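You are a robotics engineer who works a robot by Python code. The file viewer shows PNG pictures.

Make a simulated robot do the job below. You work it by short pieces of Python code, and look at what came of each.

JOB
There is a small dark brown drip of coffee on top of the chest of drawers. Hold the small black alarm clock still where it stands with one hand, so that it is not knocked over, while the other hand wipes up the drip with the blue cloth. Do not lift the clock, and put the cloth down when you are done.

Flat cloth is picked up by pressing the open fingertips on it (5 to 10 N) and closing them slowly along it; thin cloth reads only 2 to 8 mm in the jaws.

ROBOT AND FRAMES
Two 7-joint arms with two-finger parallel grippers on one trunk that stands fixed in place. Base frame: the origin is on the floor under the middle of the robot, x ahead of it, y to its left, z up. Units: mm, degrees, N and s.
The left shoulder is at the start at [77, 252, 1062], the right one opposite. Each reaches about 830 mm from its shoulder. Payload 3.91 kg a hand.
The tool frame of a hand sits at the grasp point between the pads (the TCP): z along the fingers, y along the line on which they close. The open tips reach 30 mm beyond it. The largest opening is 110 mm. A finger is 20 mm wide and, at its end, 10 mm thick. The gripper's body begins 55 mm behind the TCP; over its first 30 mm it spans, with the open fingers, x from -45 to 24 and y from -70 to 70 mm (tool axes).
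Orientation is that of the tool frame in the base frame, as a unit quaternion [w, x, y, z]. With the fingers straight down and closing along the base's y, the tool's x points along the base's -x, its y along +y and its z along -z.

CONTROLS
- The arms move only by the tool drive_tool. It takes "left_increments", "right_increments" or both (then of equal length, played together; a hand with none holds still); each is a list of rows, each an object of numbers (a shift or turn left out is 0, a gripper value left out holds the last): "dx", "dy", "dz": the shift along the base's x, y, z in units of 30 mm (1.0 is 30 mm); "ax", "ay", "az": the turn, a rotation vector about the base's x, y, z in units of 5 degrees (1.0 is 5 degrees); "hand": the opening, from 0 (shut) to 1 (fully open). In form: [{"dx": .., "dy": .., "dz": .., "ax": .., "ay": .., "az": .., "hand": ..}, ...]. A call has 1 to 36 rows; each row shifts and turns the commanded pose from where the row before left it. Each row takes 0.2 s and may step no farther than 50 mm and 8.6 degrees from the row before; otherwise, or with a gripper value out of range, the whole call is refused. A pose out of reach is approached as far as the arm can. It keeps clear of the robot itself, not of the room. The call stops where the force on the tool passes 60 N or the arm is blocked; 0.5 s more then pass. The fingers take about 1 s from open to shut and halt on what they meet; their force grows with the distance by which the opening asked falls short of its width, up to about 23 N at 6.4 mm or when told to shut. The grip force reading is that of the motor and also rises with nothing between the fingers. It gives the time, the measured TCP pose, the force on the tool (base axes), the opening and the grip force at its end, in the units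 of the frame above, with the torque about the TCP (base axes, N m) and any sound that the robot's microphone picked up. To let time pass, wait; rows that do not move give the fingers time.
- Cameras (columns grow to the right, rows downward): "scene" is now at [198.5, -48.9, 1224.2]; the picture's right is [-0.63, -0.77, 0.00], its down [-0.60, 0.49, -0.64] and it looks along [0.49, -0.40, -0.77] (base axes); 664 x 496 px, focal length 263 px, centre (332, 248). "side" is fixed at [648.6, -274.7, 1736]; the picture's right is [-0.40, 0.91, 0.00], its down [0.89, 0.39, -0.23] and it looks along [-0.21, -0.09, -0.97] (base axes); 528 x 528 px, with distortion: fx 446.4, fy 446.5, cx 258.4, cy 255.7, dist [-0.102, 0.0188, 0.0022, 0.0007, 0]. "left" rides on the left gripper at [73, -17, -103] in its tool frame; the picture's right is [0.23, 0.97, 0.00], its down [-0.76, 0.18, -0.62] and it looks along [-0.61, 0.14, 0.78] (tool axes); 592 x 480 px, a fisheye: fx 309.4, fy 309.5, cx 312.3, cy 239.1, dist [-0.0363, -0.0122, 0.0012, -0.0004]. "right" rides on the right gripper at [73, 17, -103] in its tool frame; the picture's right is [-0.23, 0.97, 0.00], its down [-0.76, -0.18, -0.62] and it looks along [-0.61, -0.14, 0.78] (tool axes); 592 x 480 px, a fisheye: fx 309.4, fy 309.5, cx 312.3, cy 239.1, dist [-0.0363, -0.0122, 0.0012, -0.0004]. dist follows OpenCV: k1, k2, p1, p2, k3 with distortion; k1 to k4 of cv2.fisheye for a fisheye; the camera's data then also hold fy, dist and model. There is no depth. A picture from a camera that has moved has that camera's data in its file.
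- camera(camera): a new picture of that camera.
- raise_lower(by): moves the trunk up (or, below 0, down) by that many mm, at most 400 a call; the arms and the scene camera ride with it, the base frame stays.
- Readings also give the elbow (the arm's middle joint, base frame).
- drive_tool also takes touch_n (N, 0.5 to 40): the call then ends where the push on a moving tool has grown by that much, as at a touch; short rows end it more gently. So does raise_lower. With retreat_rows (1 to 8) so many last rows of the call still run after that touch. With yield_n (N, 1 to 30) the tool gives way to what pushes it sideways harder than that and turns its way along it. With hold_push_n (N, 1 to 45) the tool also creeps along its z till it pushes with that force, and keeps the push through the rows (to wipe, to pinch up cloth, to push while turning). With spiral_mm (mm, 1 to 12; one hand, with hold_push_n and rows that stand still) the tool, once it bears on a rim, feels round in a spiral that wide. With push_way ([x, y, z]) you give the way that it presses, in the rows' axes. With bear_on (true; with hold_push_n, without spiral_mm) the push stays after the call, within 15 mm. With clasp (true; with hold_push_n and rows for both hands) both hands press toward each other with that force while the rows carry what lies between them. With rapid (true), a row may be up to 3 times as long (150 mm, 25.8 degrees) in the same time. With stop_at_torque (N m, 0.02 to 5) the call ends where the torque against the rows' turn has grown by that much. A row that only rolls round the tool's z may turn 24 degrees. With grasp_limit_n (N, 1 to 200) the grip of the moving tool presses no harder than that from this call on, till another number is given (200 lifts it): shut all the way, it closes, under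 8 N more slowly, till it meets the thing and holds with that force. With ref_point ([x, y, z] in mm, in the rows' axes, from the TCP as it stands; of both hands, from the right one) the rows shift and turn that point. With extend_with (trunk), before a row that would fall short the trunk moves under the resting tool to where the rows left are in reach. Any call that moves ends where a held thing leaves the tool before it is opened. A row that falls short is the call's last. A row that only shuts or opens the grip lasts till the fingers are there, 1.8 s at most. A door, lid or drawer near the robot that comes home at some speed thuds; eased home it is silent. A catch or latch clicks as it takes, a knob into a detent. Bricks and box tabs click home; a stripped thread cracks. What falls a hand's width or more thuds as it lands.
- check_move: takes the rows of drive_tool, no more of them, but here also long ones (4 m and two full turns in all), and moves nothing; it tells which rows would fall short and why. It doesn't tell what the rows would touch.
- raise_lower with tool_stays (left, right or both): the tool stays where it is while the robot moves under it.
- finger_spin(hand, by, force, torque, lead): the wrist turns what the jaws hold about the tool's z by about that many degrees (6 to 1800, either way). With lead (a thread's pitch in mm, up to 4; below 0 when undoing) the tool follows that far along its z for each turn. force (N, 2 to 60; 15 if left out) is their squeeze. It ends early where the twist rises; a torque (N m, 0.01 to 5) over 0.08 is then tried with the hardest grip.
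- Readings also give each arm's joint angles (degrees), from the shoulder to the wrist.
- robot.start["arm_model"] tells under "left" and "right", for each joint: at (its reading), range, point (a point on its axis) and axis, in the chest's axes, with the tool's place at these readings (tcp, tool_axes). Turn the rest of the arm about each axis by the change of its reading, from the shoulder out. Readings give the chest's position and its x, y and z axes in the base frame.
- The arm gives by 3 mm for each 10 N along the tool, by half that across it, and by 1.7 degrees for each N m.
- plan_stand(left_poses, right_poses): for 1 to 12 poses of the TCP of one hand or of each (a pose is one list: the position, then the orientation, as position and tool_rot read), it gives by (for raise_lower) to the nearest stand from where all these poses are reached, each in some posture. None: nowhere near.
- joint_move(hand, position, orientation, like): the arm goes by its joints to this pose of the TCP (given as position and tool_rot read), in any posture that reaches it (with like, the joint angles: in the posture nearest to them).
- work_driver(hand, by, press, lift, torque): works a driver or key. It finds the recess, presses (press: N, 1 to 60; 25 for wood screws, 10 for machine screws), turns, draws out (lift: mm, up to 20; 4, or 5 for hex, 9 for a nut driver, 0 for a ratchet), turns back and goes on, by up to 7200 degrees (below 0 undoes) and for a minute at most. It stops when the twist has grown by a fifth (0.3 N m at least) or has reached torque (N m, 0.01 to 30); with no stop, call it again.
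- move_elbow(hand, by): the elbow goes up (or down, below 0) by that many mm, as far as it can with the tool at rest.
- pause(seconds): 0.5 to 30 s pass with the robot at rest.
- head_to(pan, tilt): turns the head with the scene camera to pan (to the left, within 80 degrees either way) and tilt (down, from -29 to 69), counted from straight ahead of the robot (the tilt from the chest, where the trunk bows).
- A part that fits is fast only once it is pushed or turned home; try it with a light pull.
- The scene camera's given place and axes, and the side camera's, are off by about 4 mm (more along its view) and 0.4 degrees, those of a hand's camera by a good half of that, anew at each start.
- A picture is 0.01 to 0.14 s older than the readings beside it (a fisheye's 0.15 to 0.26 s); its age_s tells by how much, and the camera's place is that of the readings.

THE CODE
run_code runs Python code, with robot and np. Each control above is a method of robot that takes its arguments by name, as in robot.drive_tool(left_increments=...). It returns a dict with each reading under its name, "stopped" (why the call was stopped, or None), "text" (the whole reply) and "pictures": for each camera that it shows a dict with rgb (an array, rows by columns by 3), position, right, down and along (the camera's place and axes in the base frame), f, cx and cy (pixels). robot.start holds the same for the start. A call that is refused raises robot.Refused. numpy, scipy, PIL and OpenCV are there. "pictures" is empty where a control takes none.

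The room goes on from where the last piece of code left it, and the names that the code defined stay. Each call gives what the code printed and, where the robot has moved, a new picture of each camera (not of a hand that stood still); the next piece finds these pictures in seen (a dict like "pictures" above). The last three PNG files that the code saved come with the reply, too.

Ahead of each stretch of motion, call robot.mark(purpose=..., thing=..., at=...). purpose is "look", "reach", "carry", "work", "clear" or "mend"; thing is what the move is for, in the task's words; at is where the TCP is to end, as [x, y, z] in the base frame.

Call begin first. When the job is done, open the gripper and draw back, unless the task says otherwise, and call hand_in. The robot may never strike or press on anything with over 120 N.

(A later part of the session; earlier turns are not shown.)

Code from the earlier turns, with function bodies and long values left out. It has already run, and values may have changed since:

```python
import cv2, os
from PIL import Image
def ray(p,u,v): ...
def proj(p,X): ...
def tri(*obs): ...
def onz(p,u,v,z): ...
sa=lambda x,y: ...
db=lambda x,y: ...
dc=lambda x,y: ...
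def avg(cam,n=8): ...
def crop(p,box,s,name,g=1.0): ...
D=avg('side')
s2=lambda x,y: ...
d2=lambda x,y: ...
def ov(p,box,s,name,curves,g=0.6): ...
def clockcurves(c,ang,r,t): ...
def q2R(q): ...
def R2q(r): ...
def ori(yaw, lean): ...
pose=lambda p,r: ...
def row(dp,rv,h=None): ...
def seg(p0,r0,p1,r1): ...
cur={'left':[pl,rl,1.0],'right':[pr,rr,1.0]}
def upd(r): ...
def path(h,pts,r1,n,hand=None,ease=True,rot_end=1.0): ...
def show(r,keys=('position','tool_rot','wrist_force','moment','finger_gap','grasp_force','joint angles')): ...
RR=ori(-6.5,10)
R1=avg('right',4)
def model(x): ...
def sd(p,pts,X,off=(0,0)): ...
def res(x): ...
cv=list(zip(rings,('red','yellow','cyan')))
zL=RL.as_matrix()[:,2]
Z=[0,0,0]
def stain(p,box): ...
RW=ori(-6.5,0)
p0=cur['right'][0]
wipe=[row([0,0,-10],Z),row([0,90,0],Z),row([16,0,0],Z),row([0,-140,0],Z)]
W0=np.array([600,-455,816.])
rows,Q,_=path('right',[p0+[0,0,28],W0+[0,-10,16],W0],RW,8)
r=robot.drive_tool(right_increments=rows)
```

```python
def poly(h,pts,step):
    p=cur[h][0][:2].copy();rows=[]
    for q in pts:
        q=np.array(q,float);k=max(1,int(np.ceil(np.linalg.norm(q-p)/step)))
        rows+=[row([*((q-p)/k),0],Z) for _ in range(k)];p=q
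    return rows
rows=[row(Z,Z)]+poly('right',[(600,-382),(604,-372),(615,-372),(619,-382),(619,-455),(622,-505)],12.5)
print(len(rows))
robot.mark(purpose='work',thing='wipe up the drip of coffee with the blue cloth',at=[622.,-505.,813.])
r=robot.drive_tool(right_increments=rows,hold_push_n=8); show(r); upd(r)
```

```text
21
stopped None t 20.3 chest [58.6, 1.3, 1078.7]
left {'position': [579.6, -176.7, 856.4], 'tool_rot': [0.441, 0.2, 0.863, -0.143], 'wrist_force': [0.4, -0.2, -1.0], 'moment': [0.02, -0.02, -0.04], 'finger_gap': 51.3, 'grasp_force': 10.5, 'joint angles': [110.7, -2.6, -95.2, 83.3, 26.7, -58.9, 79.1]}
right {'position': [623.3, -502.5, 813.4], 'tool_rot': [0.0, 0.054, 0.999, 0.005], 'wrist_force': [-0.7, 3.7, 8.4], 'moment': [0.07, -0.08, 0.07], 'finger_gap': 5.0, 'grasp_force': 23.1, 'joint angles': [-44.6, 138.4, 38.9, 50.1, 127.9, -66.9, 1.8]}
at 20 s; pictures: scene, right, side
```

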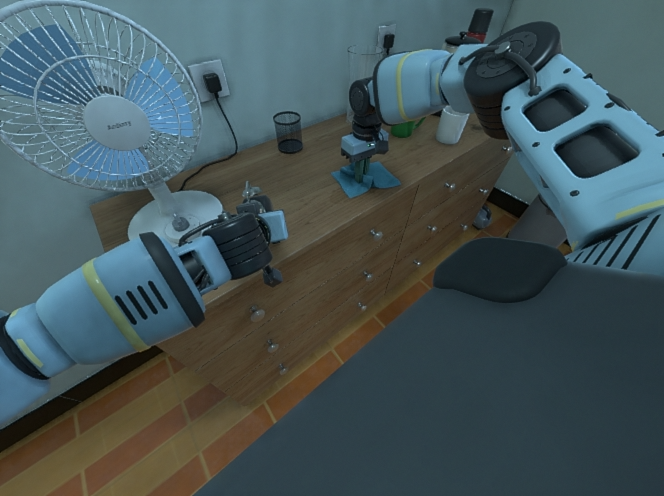

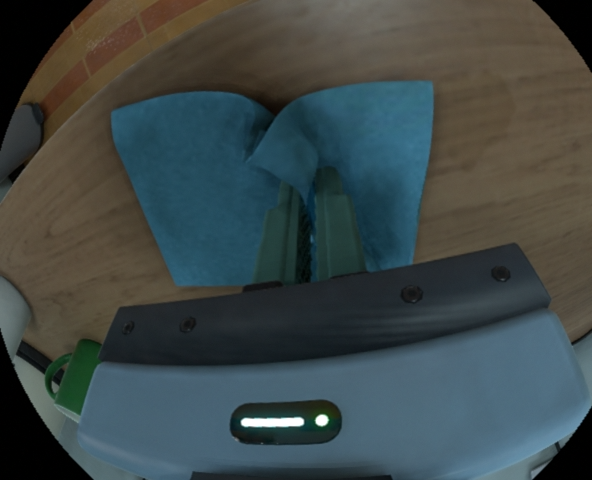

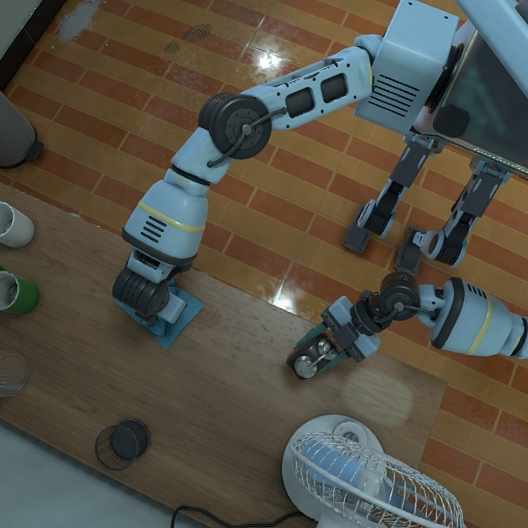

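```python
R4=avg('right',8);D4=avg('side',8);S4=avg('scene',8)
def ortho(p,x0=540,x1=680,y0=-480,y1=-300,s=4):
    xs=np.arange(x0,x1,1/s);ys=np.arange(y0,y1,1/s)
    Y,X=np.meshgrid(ys,xs);uv=proj(p,np.stack([X.ravel(),Y.ravel(),np.full(X.size,780.5)],1)).astype(np.float32).reshape(*X.shape,2)
    return cv2.remap(p['rgb'],uv[...,0],uv[...,1],cv2.INTER_CUBIC)
def en(a,k=2.0): return np.clip((a.astype(float)-20)*k,0,255).astype(np.uint8)
Image.fromarray(np.vstack([np.hstack([en(ortho(D)),en(ortho(D4))]),np.hstack([en(ortho(R1)),en(ortho(R4))])])).save('a.png')
crop(S4,(290,160,410,240),8,'b.png',0.7)
```

```text
at 20 s; pictures: a.png, b.png
```

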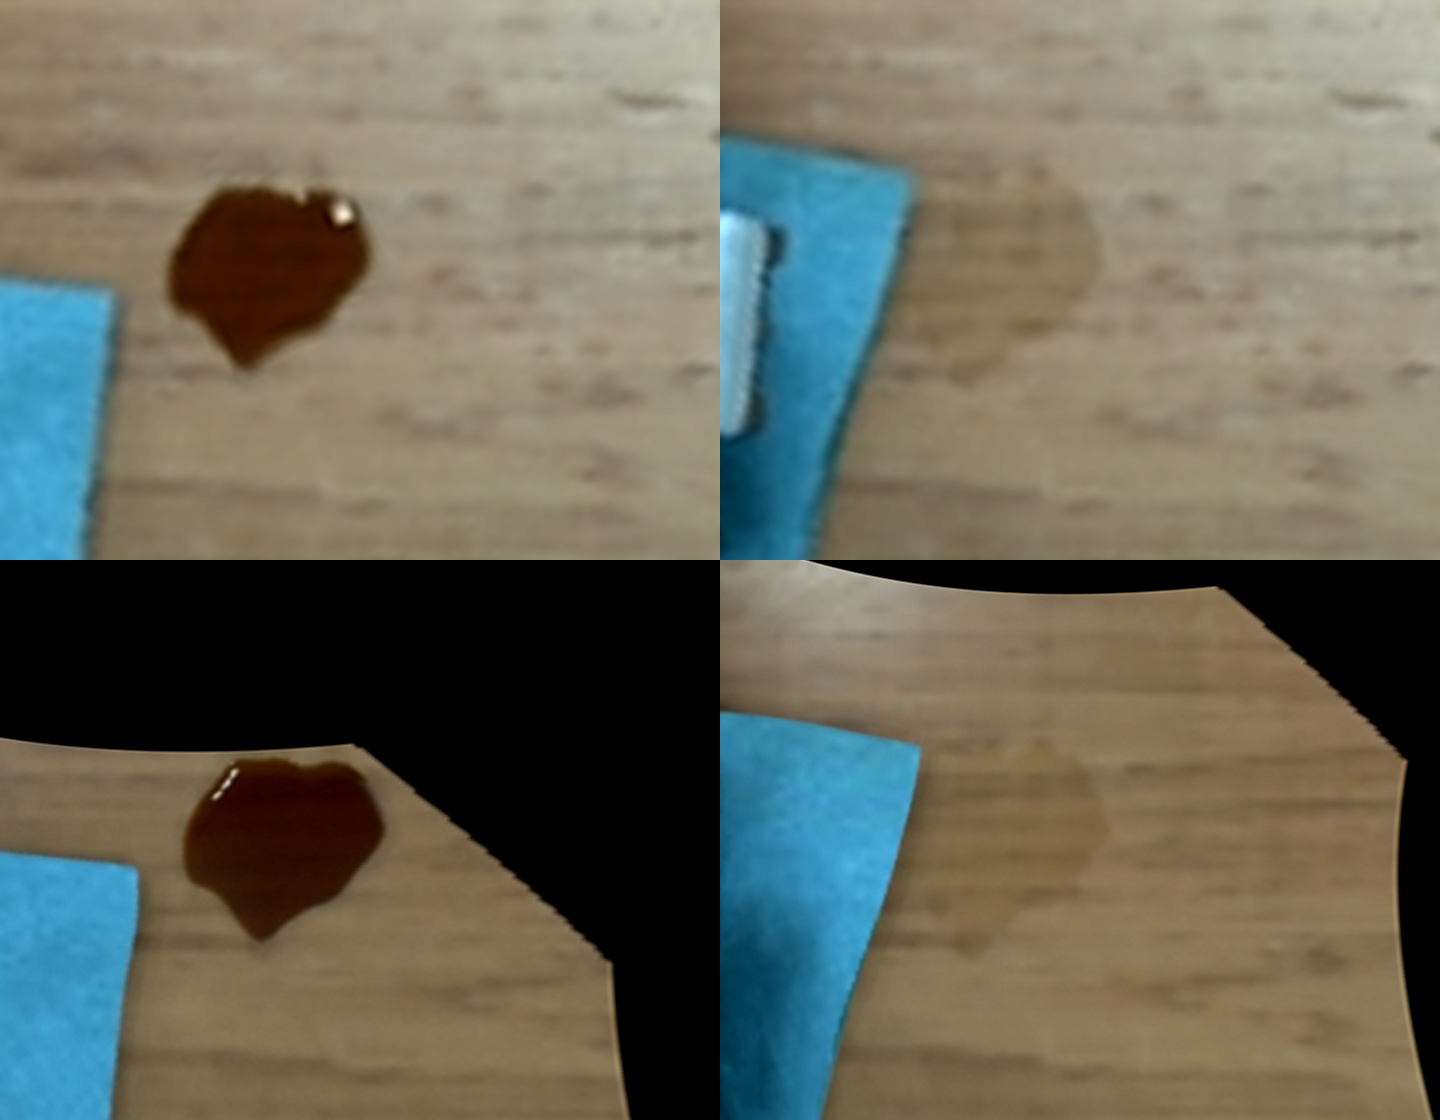

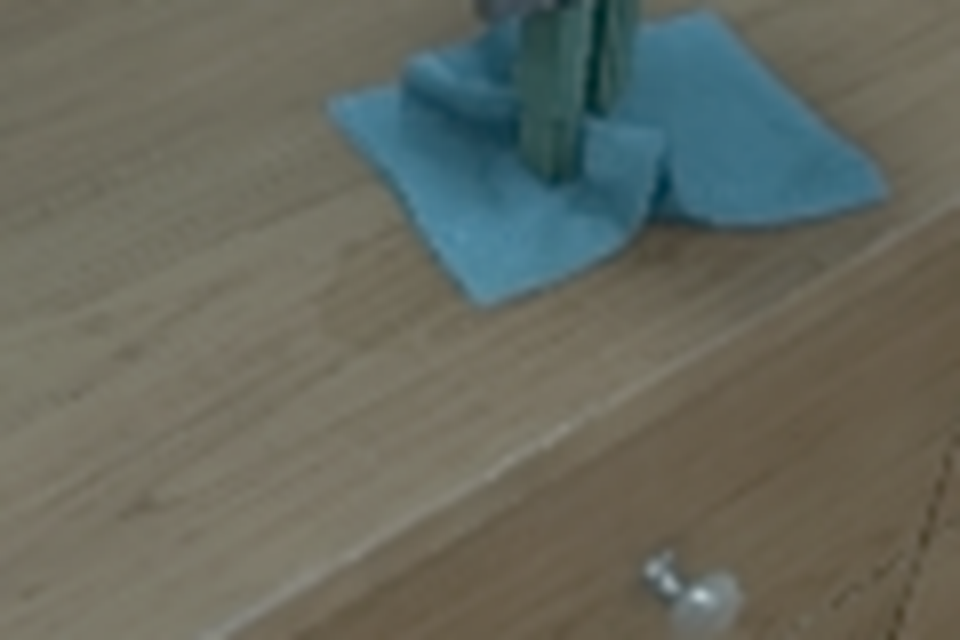

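```python
rows=poly('right',[(610,-450),(609,-376),(597,-380),(597,-446),(621,-446),(621,-376),(609,-380),(609,-448),(632,-522)],16)
print(len(rows))
robot.mark(purpose='work',thing='wipe up the drip of coffee with the blue cloth',at=[632.,-522.,813.])
r=robot.drive_tool(right_increments=rows,hold_push_n=10); show(r); upd(r)
R5=avg('right',8);D5=avg('side',8)
Image.fromarray(np.vstack([np.hstack([en(ortho(D4)),en(ortho(D5))]),np.hstack([en(ortho(R4)),en(ortho(R5))])])).save('a.png')
```

```text
33
stopped None t 27.4 chest [58.4, 1.5, 1078.7]
left {'position': [579.7, -176.0, 856.1], 'tool_rot': [0.441, 0.2, 0.863, -0.143], 'wrist_force': [-0.4, 0.0, 0.0], 'moment': [0.01, 0.03, 0.0], 'finger_gap': 51.3, 'grasp_force': 10.6, 'joint angles': [110.6, -2.6, -95.2, 83.2, 26.8, -58.9, 79.0]}
right {'position': [631.0, -520.4, 812.7], 'tool_rot': [-0.001, 0.056, 0.998, 0.004], 'wrist_force': [-1.3, 4.8, 10.5], 'moment': [0.12, -0.03, 0.03], 'finger_gap': 4.9, 'grasp_force': 23.3, 'joint angles': [-49.4, 140.0, 42.8, 39.9, 128.5, -70.7, -3.5]}
at 27 s; pictures: scene, right, side, a.png
```

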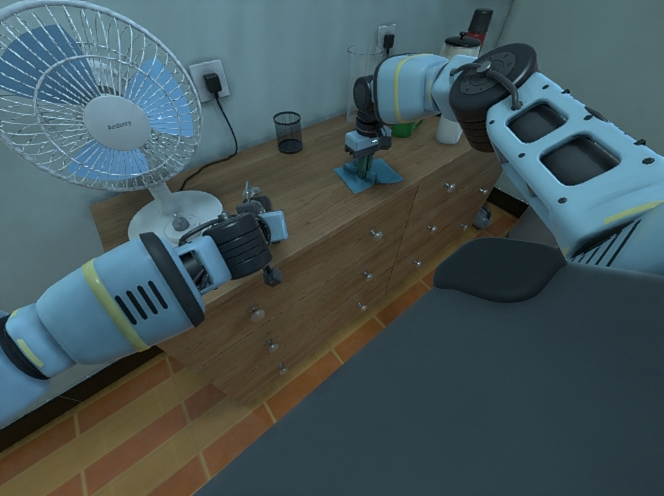

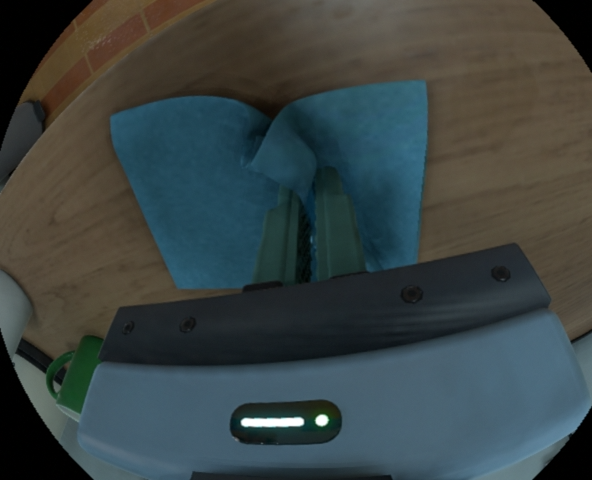

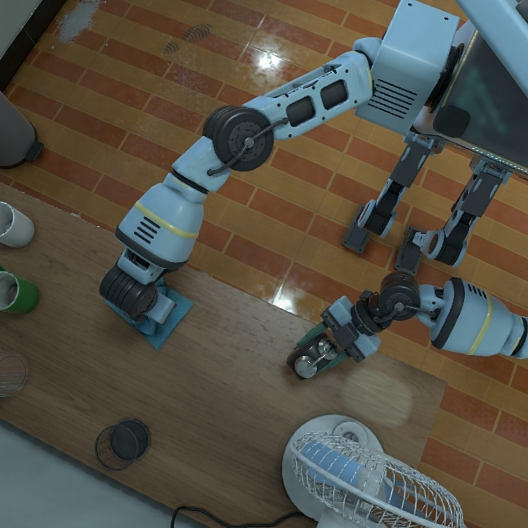

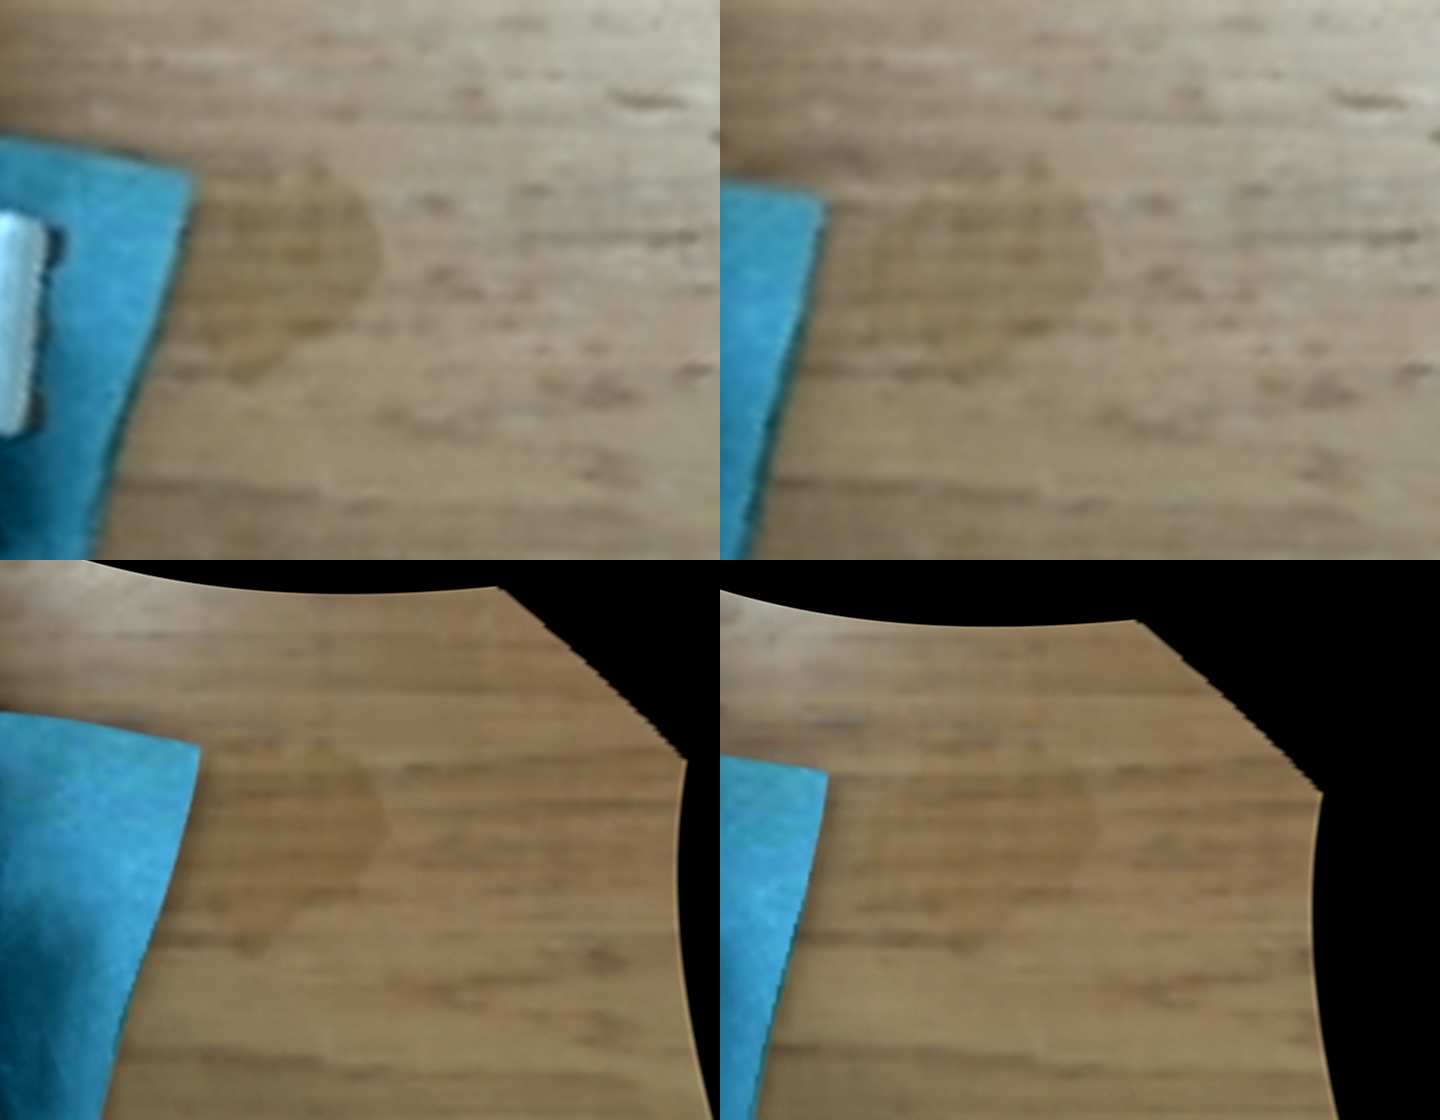

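```python
def tint(p):
    o=cv2.GaussianBlur(ortho(p).astype(np.float32),(0,0),4); return np.log(o[...,0]/o[...,2]),o
t0,o0=tint(D);inside=cv2.erode((t0>0.9).astype(np.uint8),np.ones((17,17)))>0
big=cv2.dilate((t0>0.9).astype(np.uint8),np.ones((101,101)))>0;ring=big&~(cv2.dilate((t0>0.9).astype(np.uint8),np.ones((61,61)))>0);ring[:,:220]=False;inside[:,:220]=False
def meas(p):
    t,o=tint(p);return round(float(t[inside].mean()-t[ring].mean()),4),(o[inside].mean(0)/o[ring].mean(0)).round(3)
for nme,p in dict(D=D,D4=D4,D5=D5,R4=R4,R5=R5).items():print(nme,meas(p))
def tm(p):
    t,_=tint(p);return np.clip((t-t[ring].mean())*900+90,0,255).astype(np.uint8)
Image.fromarray(np.vstack([np.hstack([tm(D4),tm(D5)]),np.hstack([tm(R4),tm(R5)])])).save('a.png')
```

```text
D (1.1822, array([0.521, 0.33 , 0.16 ], dtype=float32))
D4 (0.1016, array([0.897, 0.866, 0.81 ], dtype=float32))
D5 (0.0721, array([0.924, 0.899, 0.859], dtype=float32))
code21:3: RuntimeWarning: divide by zero encountered in divide
  o=cv2.GaussianBlur(ortho(p).astype(np.float32),(0,0),4); return np.log(o[...,0]/o[...,2]),o
code21:3: RuntimeWarning: invalid value encountered in divide
  o=cv2.GaussianBlur(ortho(p).astype(np.float32),(0,0),4); return np.log(o[...,0]/o[...,2]),o
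code21:3: RuntimeWarning: divide by zero encountered in log
  o=cv2.GaussianBlur(ortho(p).astype(np.float32),(0,0),4); return np.log(o[...,0]/o[...,2]),o
R4 (0.0627, array([0.932, 0.915, 0.875], dtype=float32))
R5 (0.0473, array([0.952, 0.938, 0.908], dtype=float32))
code21:10: RuntimeWarning: invalid value encountered in cast
  t,_=tint(p);return np.clip((t-t[ring].mean())*900+90,0,255).astype(np.uint8)
at 27 s; pictures: a.png
```

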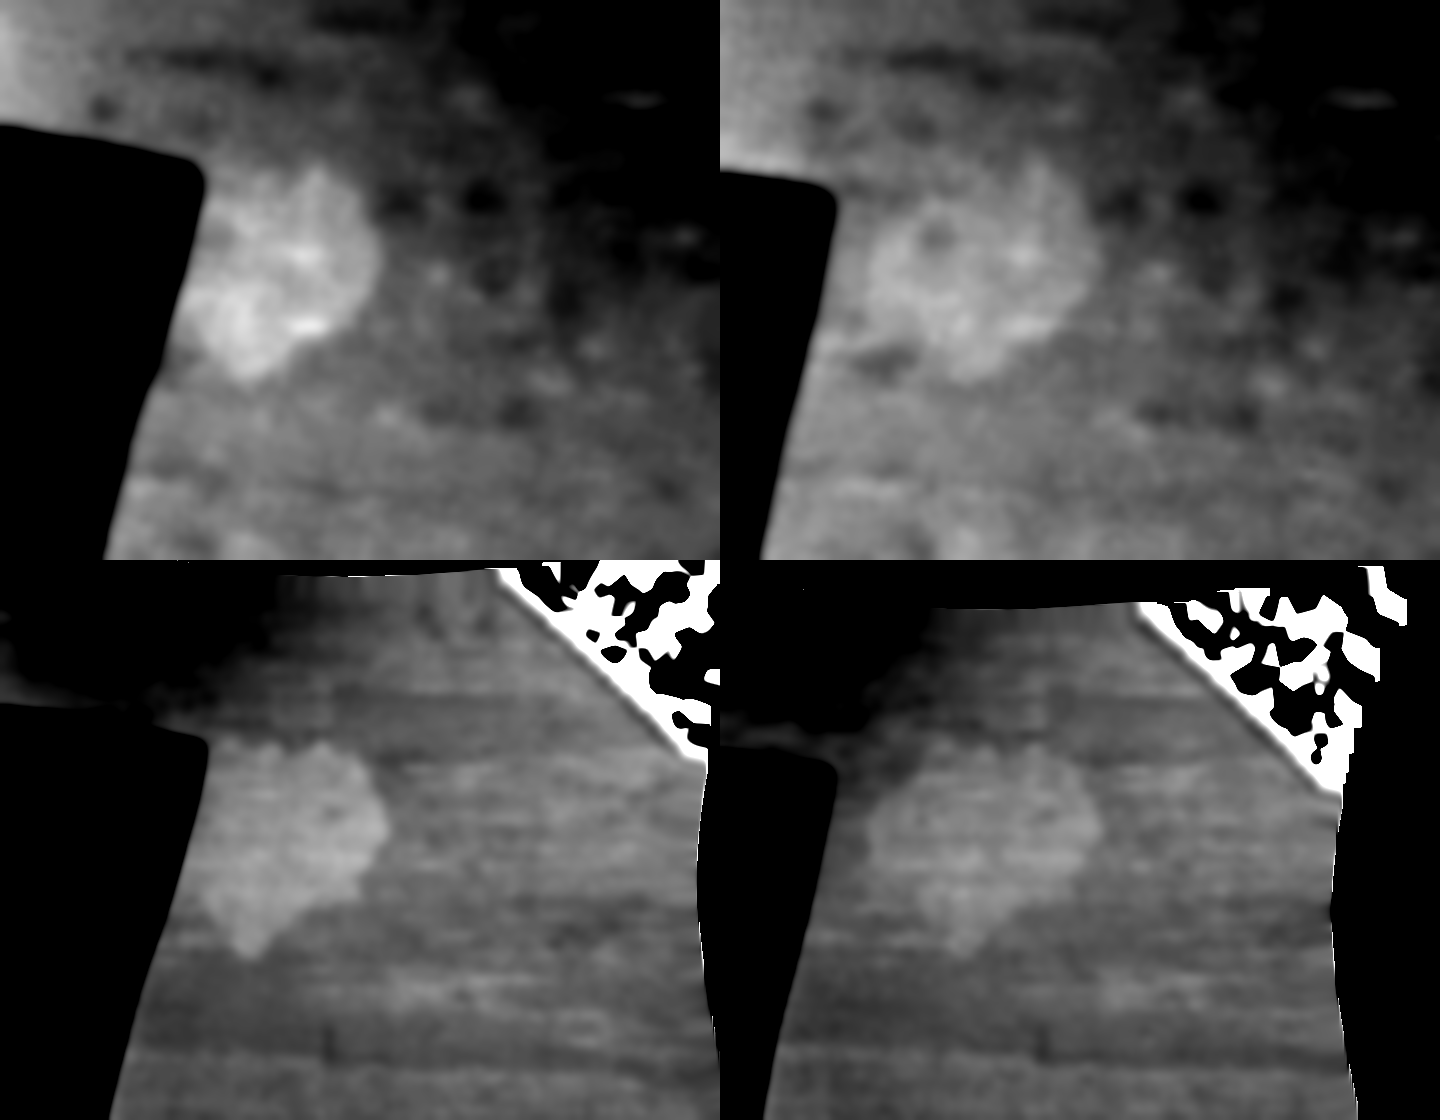

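```python
import warnings; warnings.filterwarnings('ignore')
r=robot.pause(seconds=6); show(r); upd(r)
R6=avg('right',8);D6=avg('side',8)
print(meas(D6),meas(R6))
Image.fromarray(np.vstack([np.hstack([en(ortho(D5)),en(ortho(D6))]),np.hstack([en(ortho(R5)),en(ortho(R6))])])).save('a.png')
```

```text
stopped None t 33.4 chest [58.3, 1.5, 1078.7]
left {'position': [579.6, -176.1, 856.1], 'tool_rot': [0.441, 0.2, 0.863, -0.143], 'wrist_force': [0.2, -0.5, 0.2], 'moment': [0.01, 0.05, -0.01], 'finger_gap': 51.3, 'grasp_force': 10.6, 'joint angles': [110.6, -2.6, -95.2, 83.2, 26.8, -58.9, 79.0]}
right {'position': [631.0, -520.4, 812.7], 'tool_rot': [-0.001, 0.056, 0.998, 0.003], 'wrist_force': [-1.6, 4.8, 10.6], 'moment': [0.11, -0.03, 0.03], 'finger_gap': 4.9, 'grasp_force': 22.3, 'joint angles': [-49.4, 140.0, 42.8, 40.0, 128.4, -70.7, -3.4]}
(0.0502, array([0.941, 0.922, 0.894], dtype=float32)) (0.0307, array([0.969, 0.959, 0.939], dtype=float32))
at 33 s; pictures: scene, side, a.png
```

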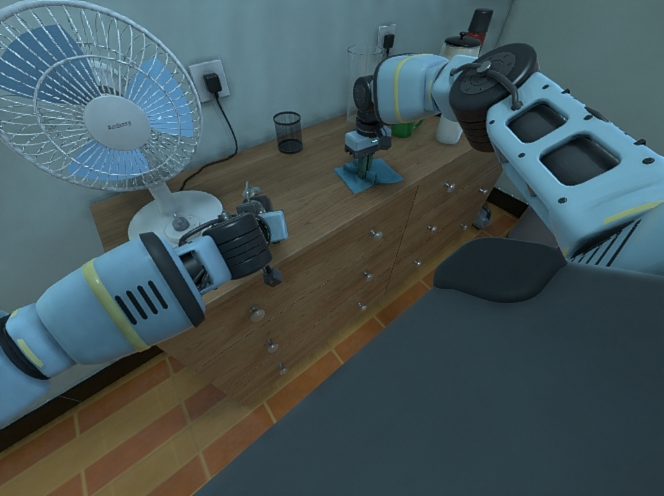

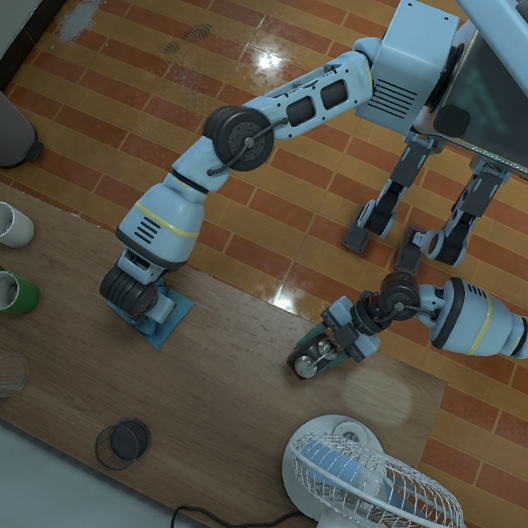

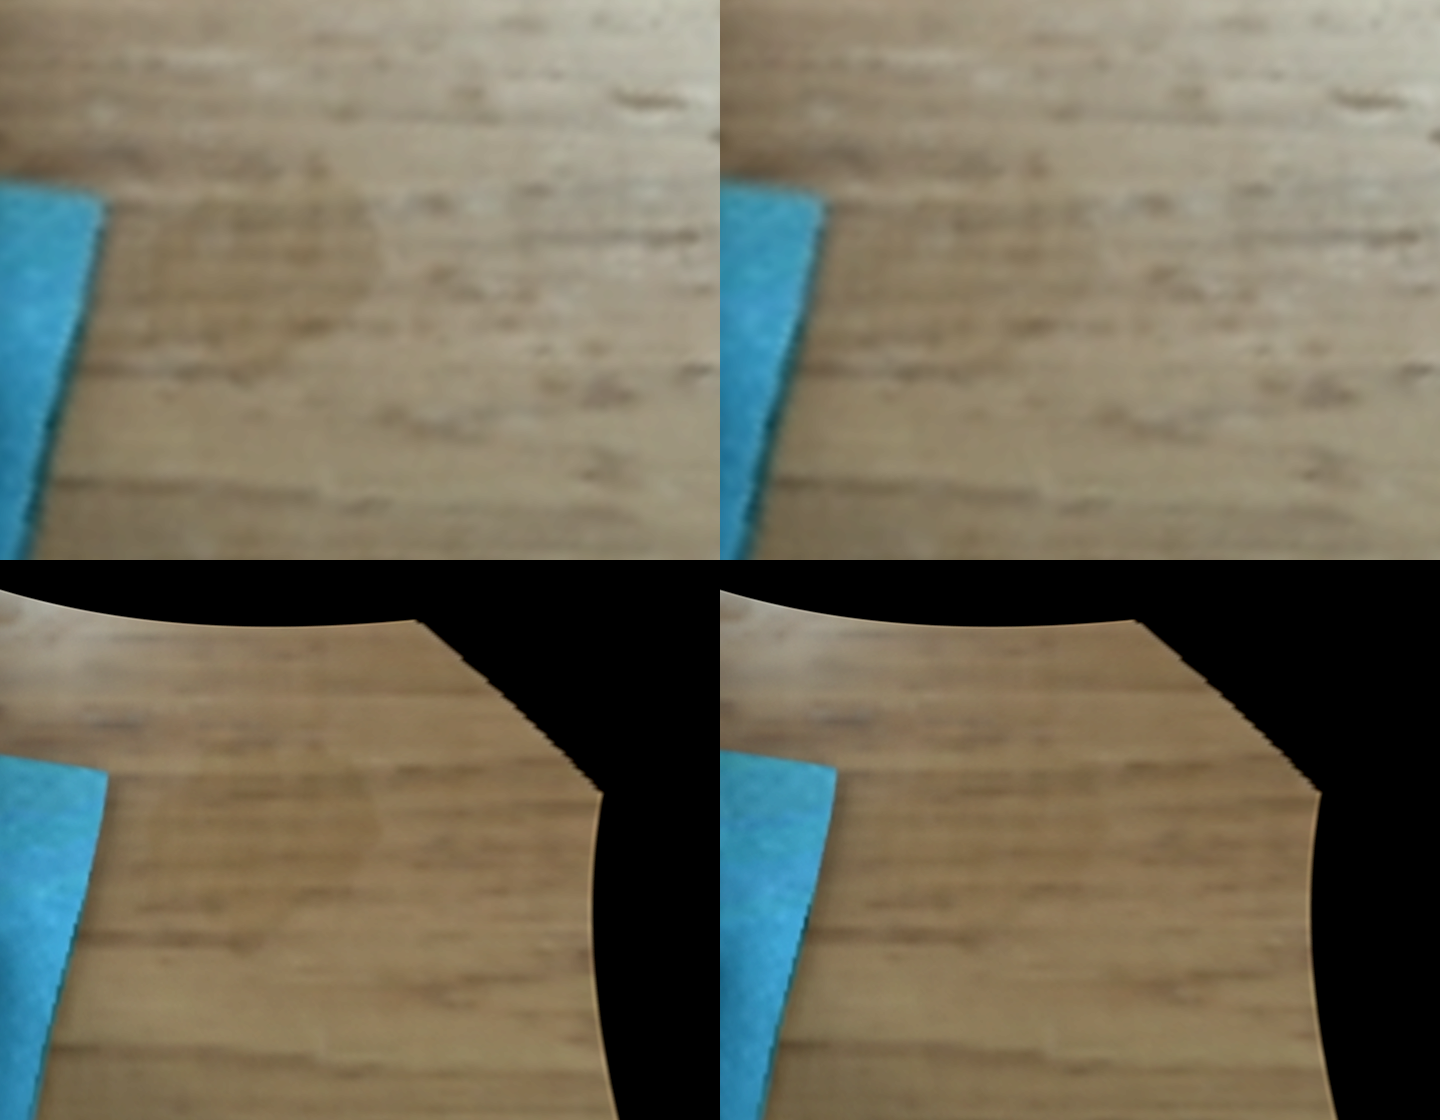

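```python
p0=cur['right'][0];E=np.array([652,-558,816.5])
rows,Q,_=path('right',[p0+[0,0,20],E+[0,0,16],E],RR,5)
print(robot.check_move(right_increments=rows)['text'])
robot.mark(purpose='carry',thing='blue cloth',at=[652.,-558.,813.])
r=robot.drive_tool(right_increments=rows); show(r); upd(r)
if r['stopped'] is None:
    robot.mark(purpose='clear',thing='blue cloth',at=[652.,-558.,813.])
    rows=[row(Z,Z,h) for h in np.linspace(0.05,0.85,8)[1:]]+[row(Z,Z)]
    r=robot.drive_tool(right_increments=rows,hold_push_n=4,push_way=[0,0,-1]); show(r); upd(r)
```

```text
every row is in reach
stopped None t 34.7 chest [58.7, 0.9, 1078.7]
left {'position': [580.1, -176.4, 856.1], 'tool_rot': [0.441, 0.2, 0.863, -0.143], 'wrist_force': [0.1, 0.0, -0.4], 'moment': [-0.01, 0.0, -0.03], 'finger_gap': 51.3, 'grasp_force': 11.1, 'joint angles': [110.6, -2.6, -95.2, 83.3, 26.7, -58.9, 79.1]}
right {'position': [651.5, -563.3, 813.0], 'tool_rot': [0.086, 0.057, 0.995, -0.006], 'wrist_force': [0.1, 1.3, 3.8], 'moment': [0.05, 0.05, 0.02], 'finger_gap': 4.9, 'grasp_force': 22.8, 'joint angles': [-51.5, 137.7, 45.4, 35.8, 128.3, -62.3, -8.5]}
stopped None t 42.4 chest [58.8, 0.1, 1078.8]
left {'position': [580.0, -176.5, 856.1], 'tool_rot': [0.441, 0.2, 0.863, -0.143], 'wrist_force': [0.2, 0.9, -0.9], 'moment': [0.02, -0.01, -0.01], 'finger_gap': 51.3, 'grasp_force': 10.5, 'joint angles': [110.6, -2.6, -95.1, 83.3, 26.7, -59.0, 79.1]}
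right {'position': [650.5, -561.1, 812.2], 'tool_rot': [0.086, 0.058, 0.995, -0.007], 'wrist_force': [-0.3, -0.5, 4.4], 'moment': [0.11, 0.01, 0.0], 'finger_gap': 92.8, 'grasp_force': 0.1, 'joint angles': [-51.1, 137.3, 45.1, 36.9, 127.9, -61.7, -7.7]}
at 42 s; pictures: scene, right, side
```

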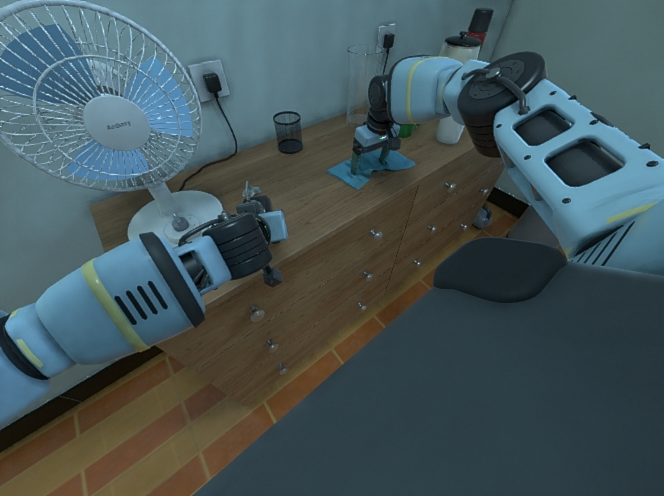

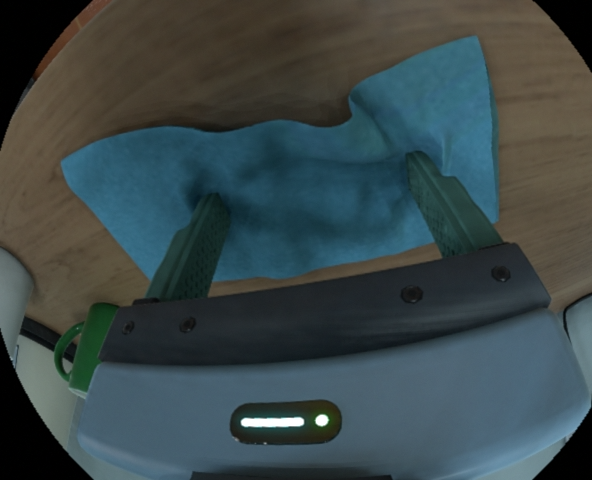

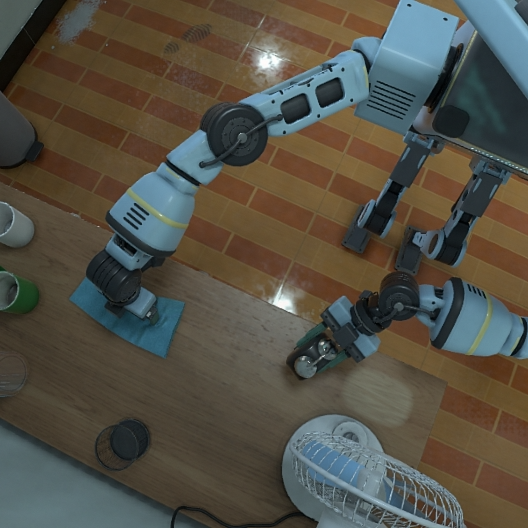

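```python
R7=avg('right',6);D7=avg('side',6)
print(meas(D7))
Image.fromarray(np.hstack([en(ortho(D,y0=-520)),en(ortho(D7,y0=-520))])).save('a.png')
pR=cur['right'][0];pL=cur['left'][0]
ER=np.array([540,-535,945.]);EL=pL-135*zL
rr1,QR,_=path('right',[pR+[0,0,90],ER],RR,11)
ll,QL,_=path('left',[EL],cur['left'][1],7,hand=0.85)
ll=[row(Z,Z,0.55),row(Z,Z,0.7),row(Z,Z,0.85),row(Z,Z,0.85)]+ll
print(EL,robot.check_move(left_increments=ll,right_increments=rr1)['text'])
```

```text
(0.0301, array([0.964, 0.95 , 0.935], dtype=float32))
[ 485.00929435 -119.63532541  933.35396186] every row is in reach
at 42 s; pictures: scene, side, a.png
```

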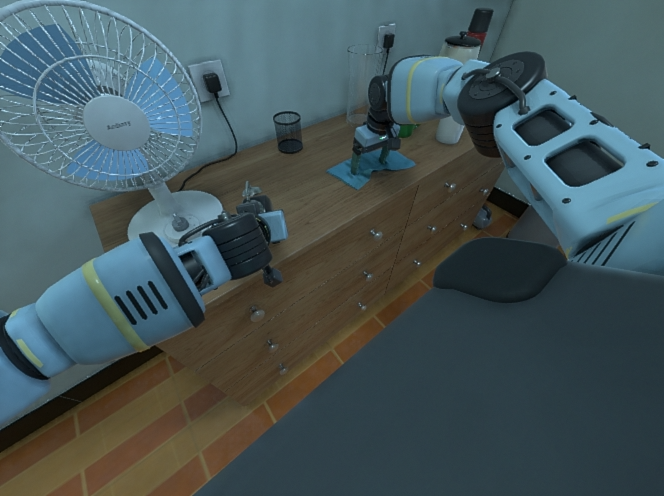

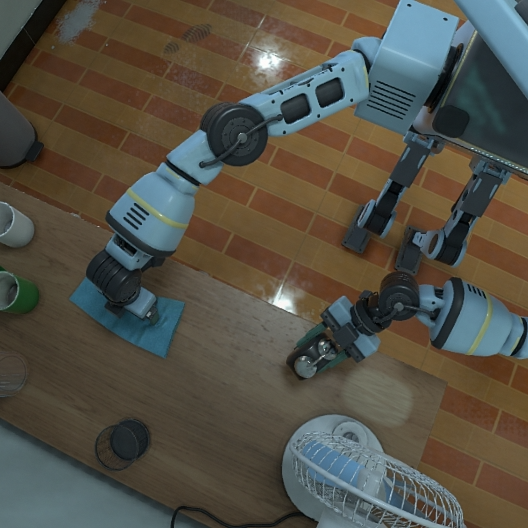

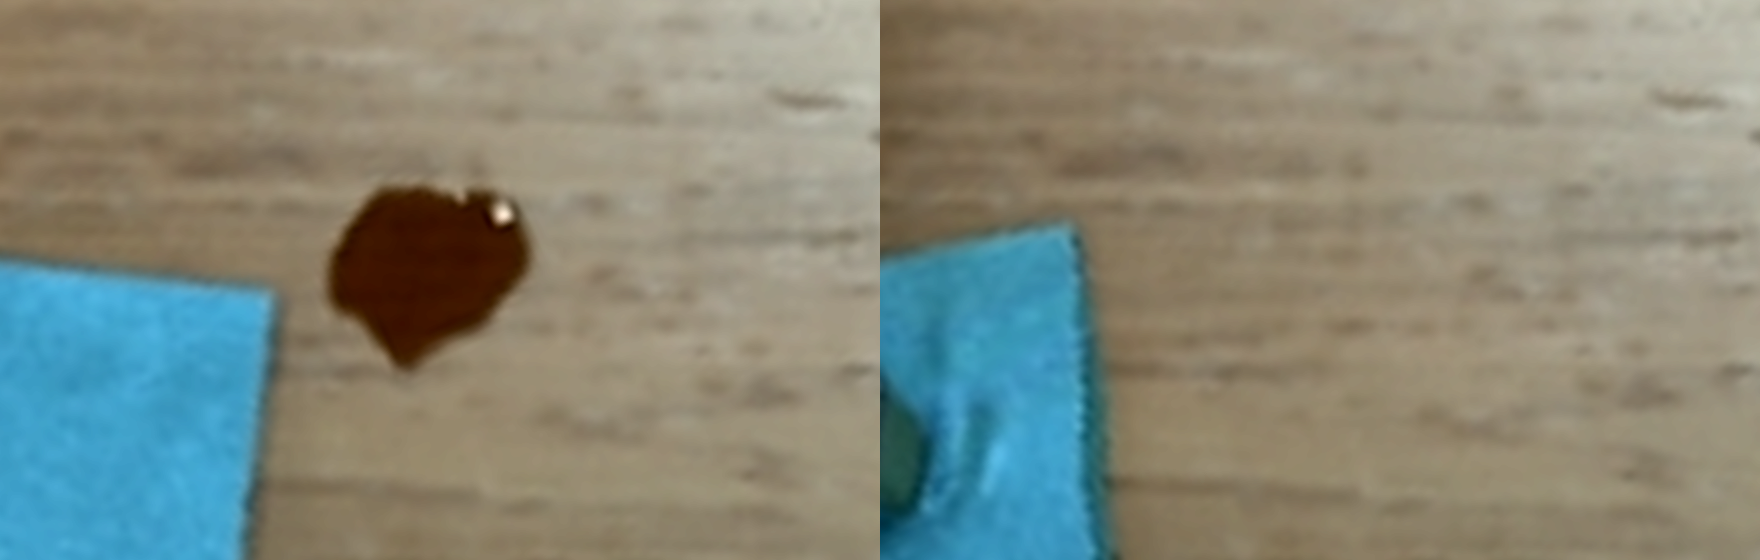

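```python
ll=[row(Z,Z,0.85),row(Z,Z),row(Z,Z),row(Z,Z)]+ll[4:]
robot.mark(purpose='clear',thing='small black alarm clock (left hand) and blue cloth (right hand)',at=[float(x) for x in EL])
r=robot.drive_tool(left_increments=ll,right_increments=rr1); show(r); upd(r)
D8=avg('side',6);L8=avg('left',4)
g=lambda p,b:(255*(p['rgb'][b[1]:b[3],b[0]:b[2]]/255.)**0.7).astype(np.uint8)
b=(0,200,400,480)
Image.fromarray(np.vstack([g(D,b),g(D8,b)])).resize((1000,1400),Image.LANCZOS).save('a.png')
ov(L8,(240,30,400,270),4,'b.png',cv)
```

```text
stopped None t 45.1 chest [59.7, -0.6, 1077.1]
left {'position': [484.9, -120.8, 934.9], 'tool_rot': [0.442, 0.2, 0.863, -0.143], 'wrist_force': [0.6, 0.8, 0.9], 'moment': [0.01, 0.01, -0.03], 'finger_gap': 93.3, 'grasp_force': 0.1, 'joint angles': [117.2, 7.2, -90.2, 113.7, 31.0, -78.7, 85.6]}
right {'position': [541.0, -536.2, 943.1], 'tool_rot': [0.087, 0.055, 0.995, -0.004], 'wrist_force': [-0.1, 0.9, -0.4], 'moment': [-0.04, -0.01, 0.0], 'finger_gap': 93.5, 'grasp_force': 0.0, 'joint angles': [-9.9, 115.9, 32.9, 83.1, 108.2, -71.2, 14.3]}
at 45 s; pictures: scene, right, left, side, a.png, b.png
```

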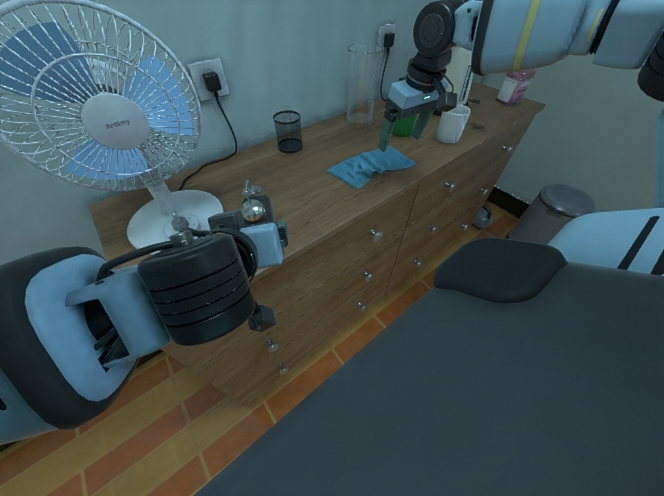

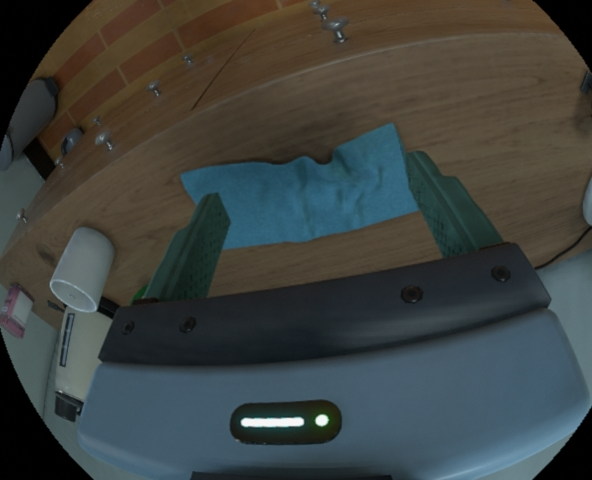

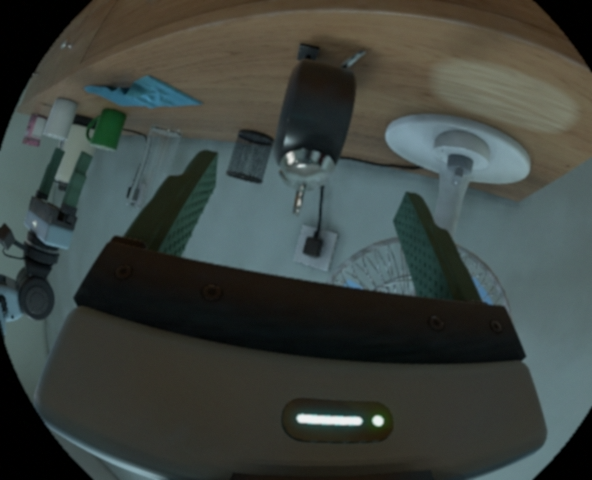

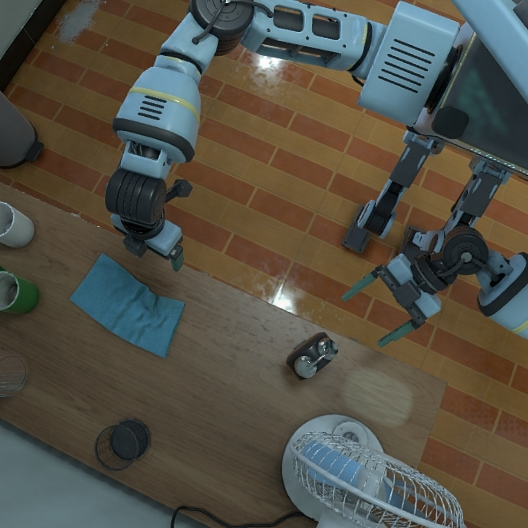

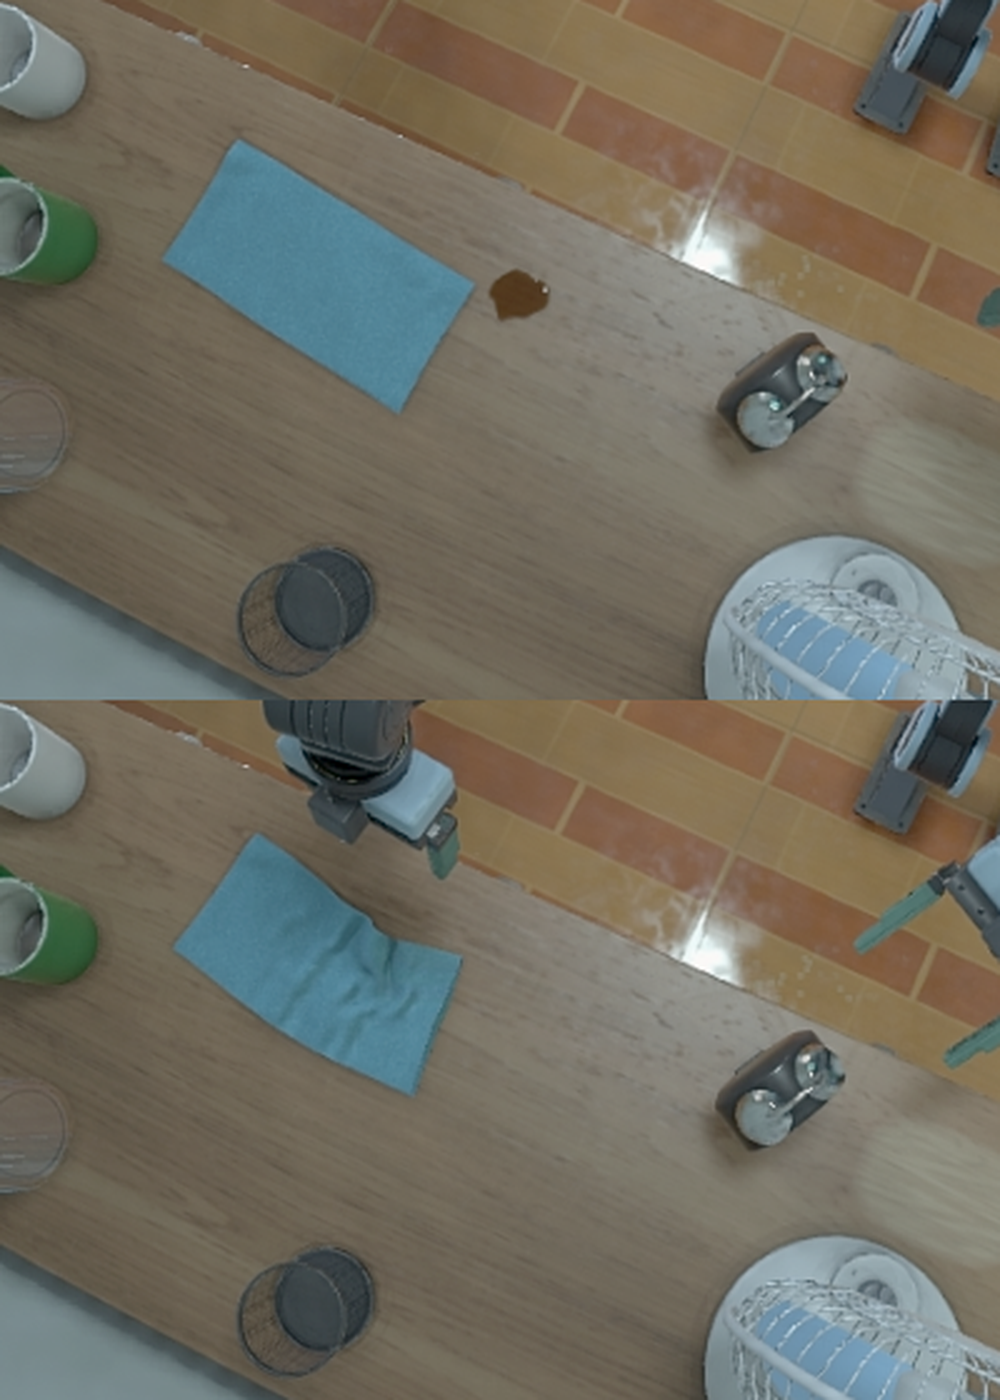

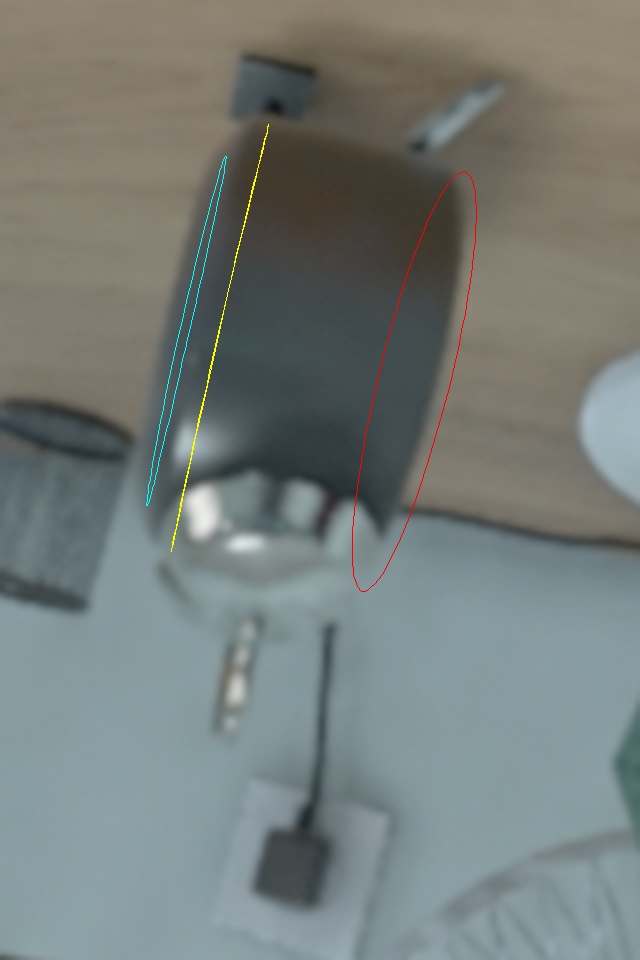

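Request:
hand_in()

```text
Handed in.
```

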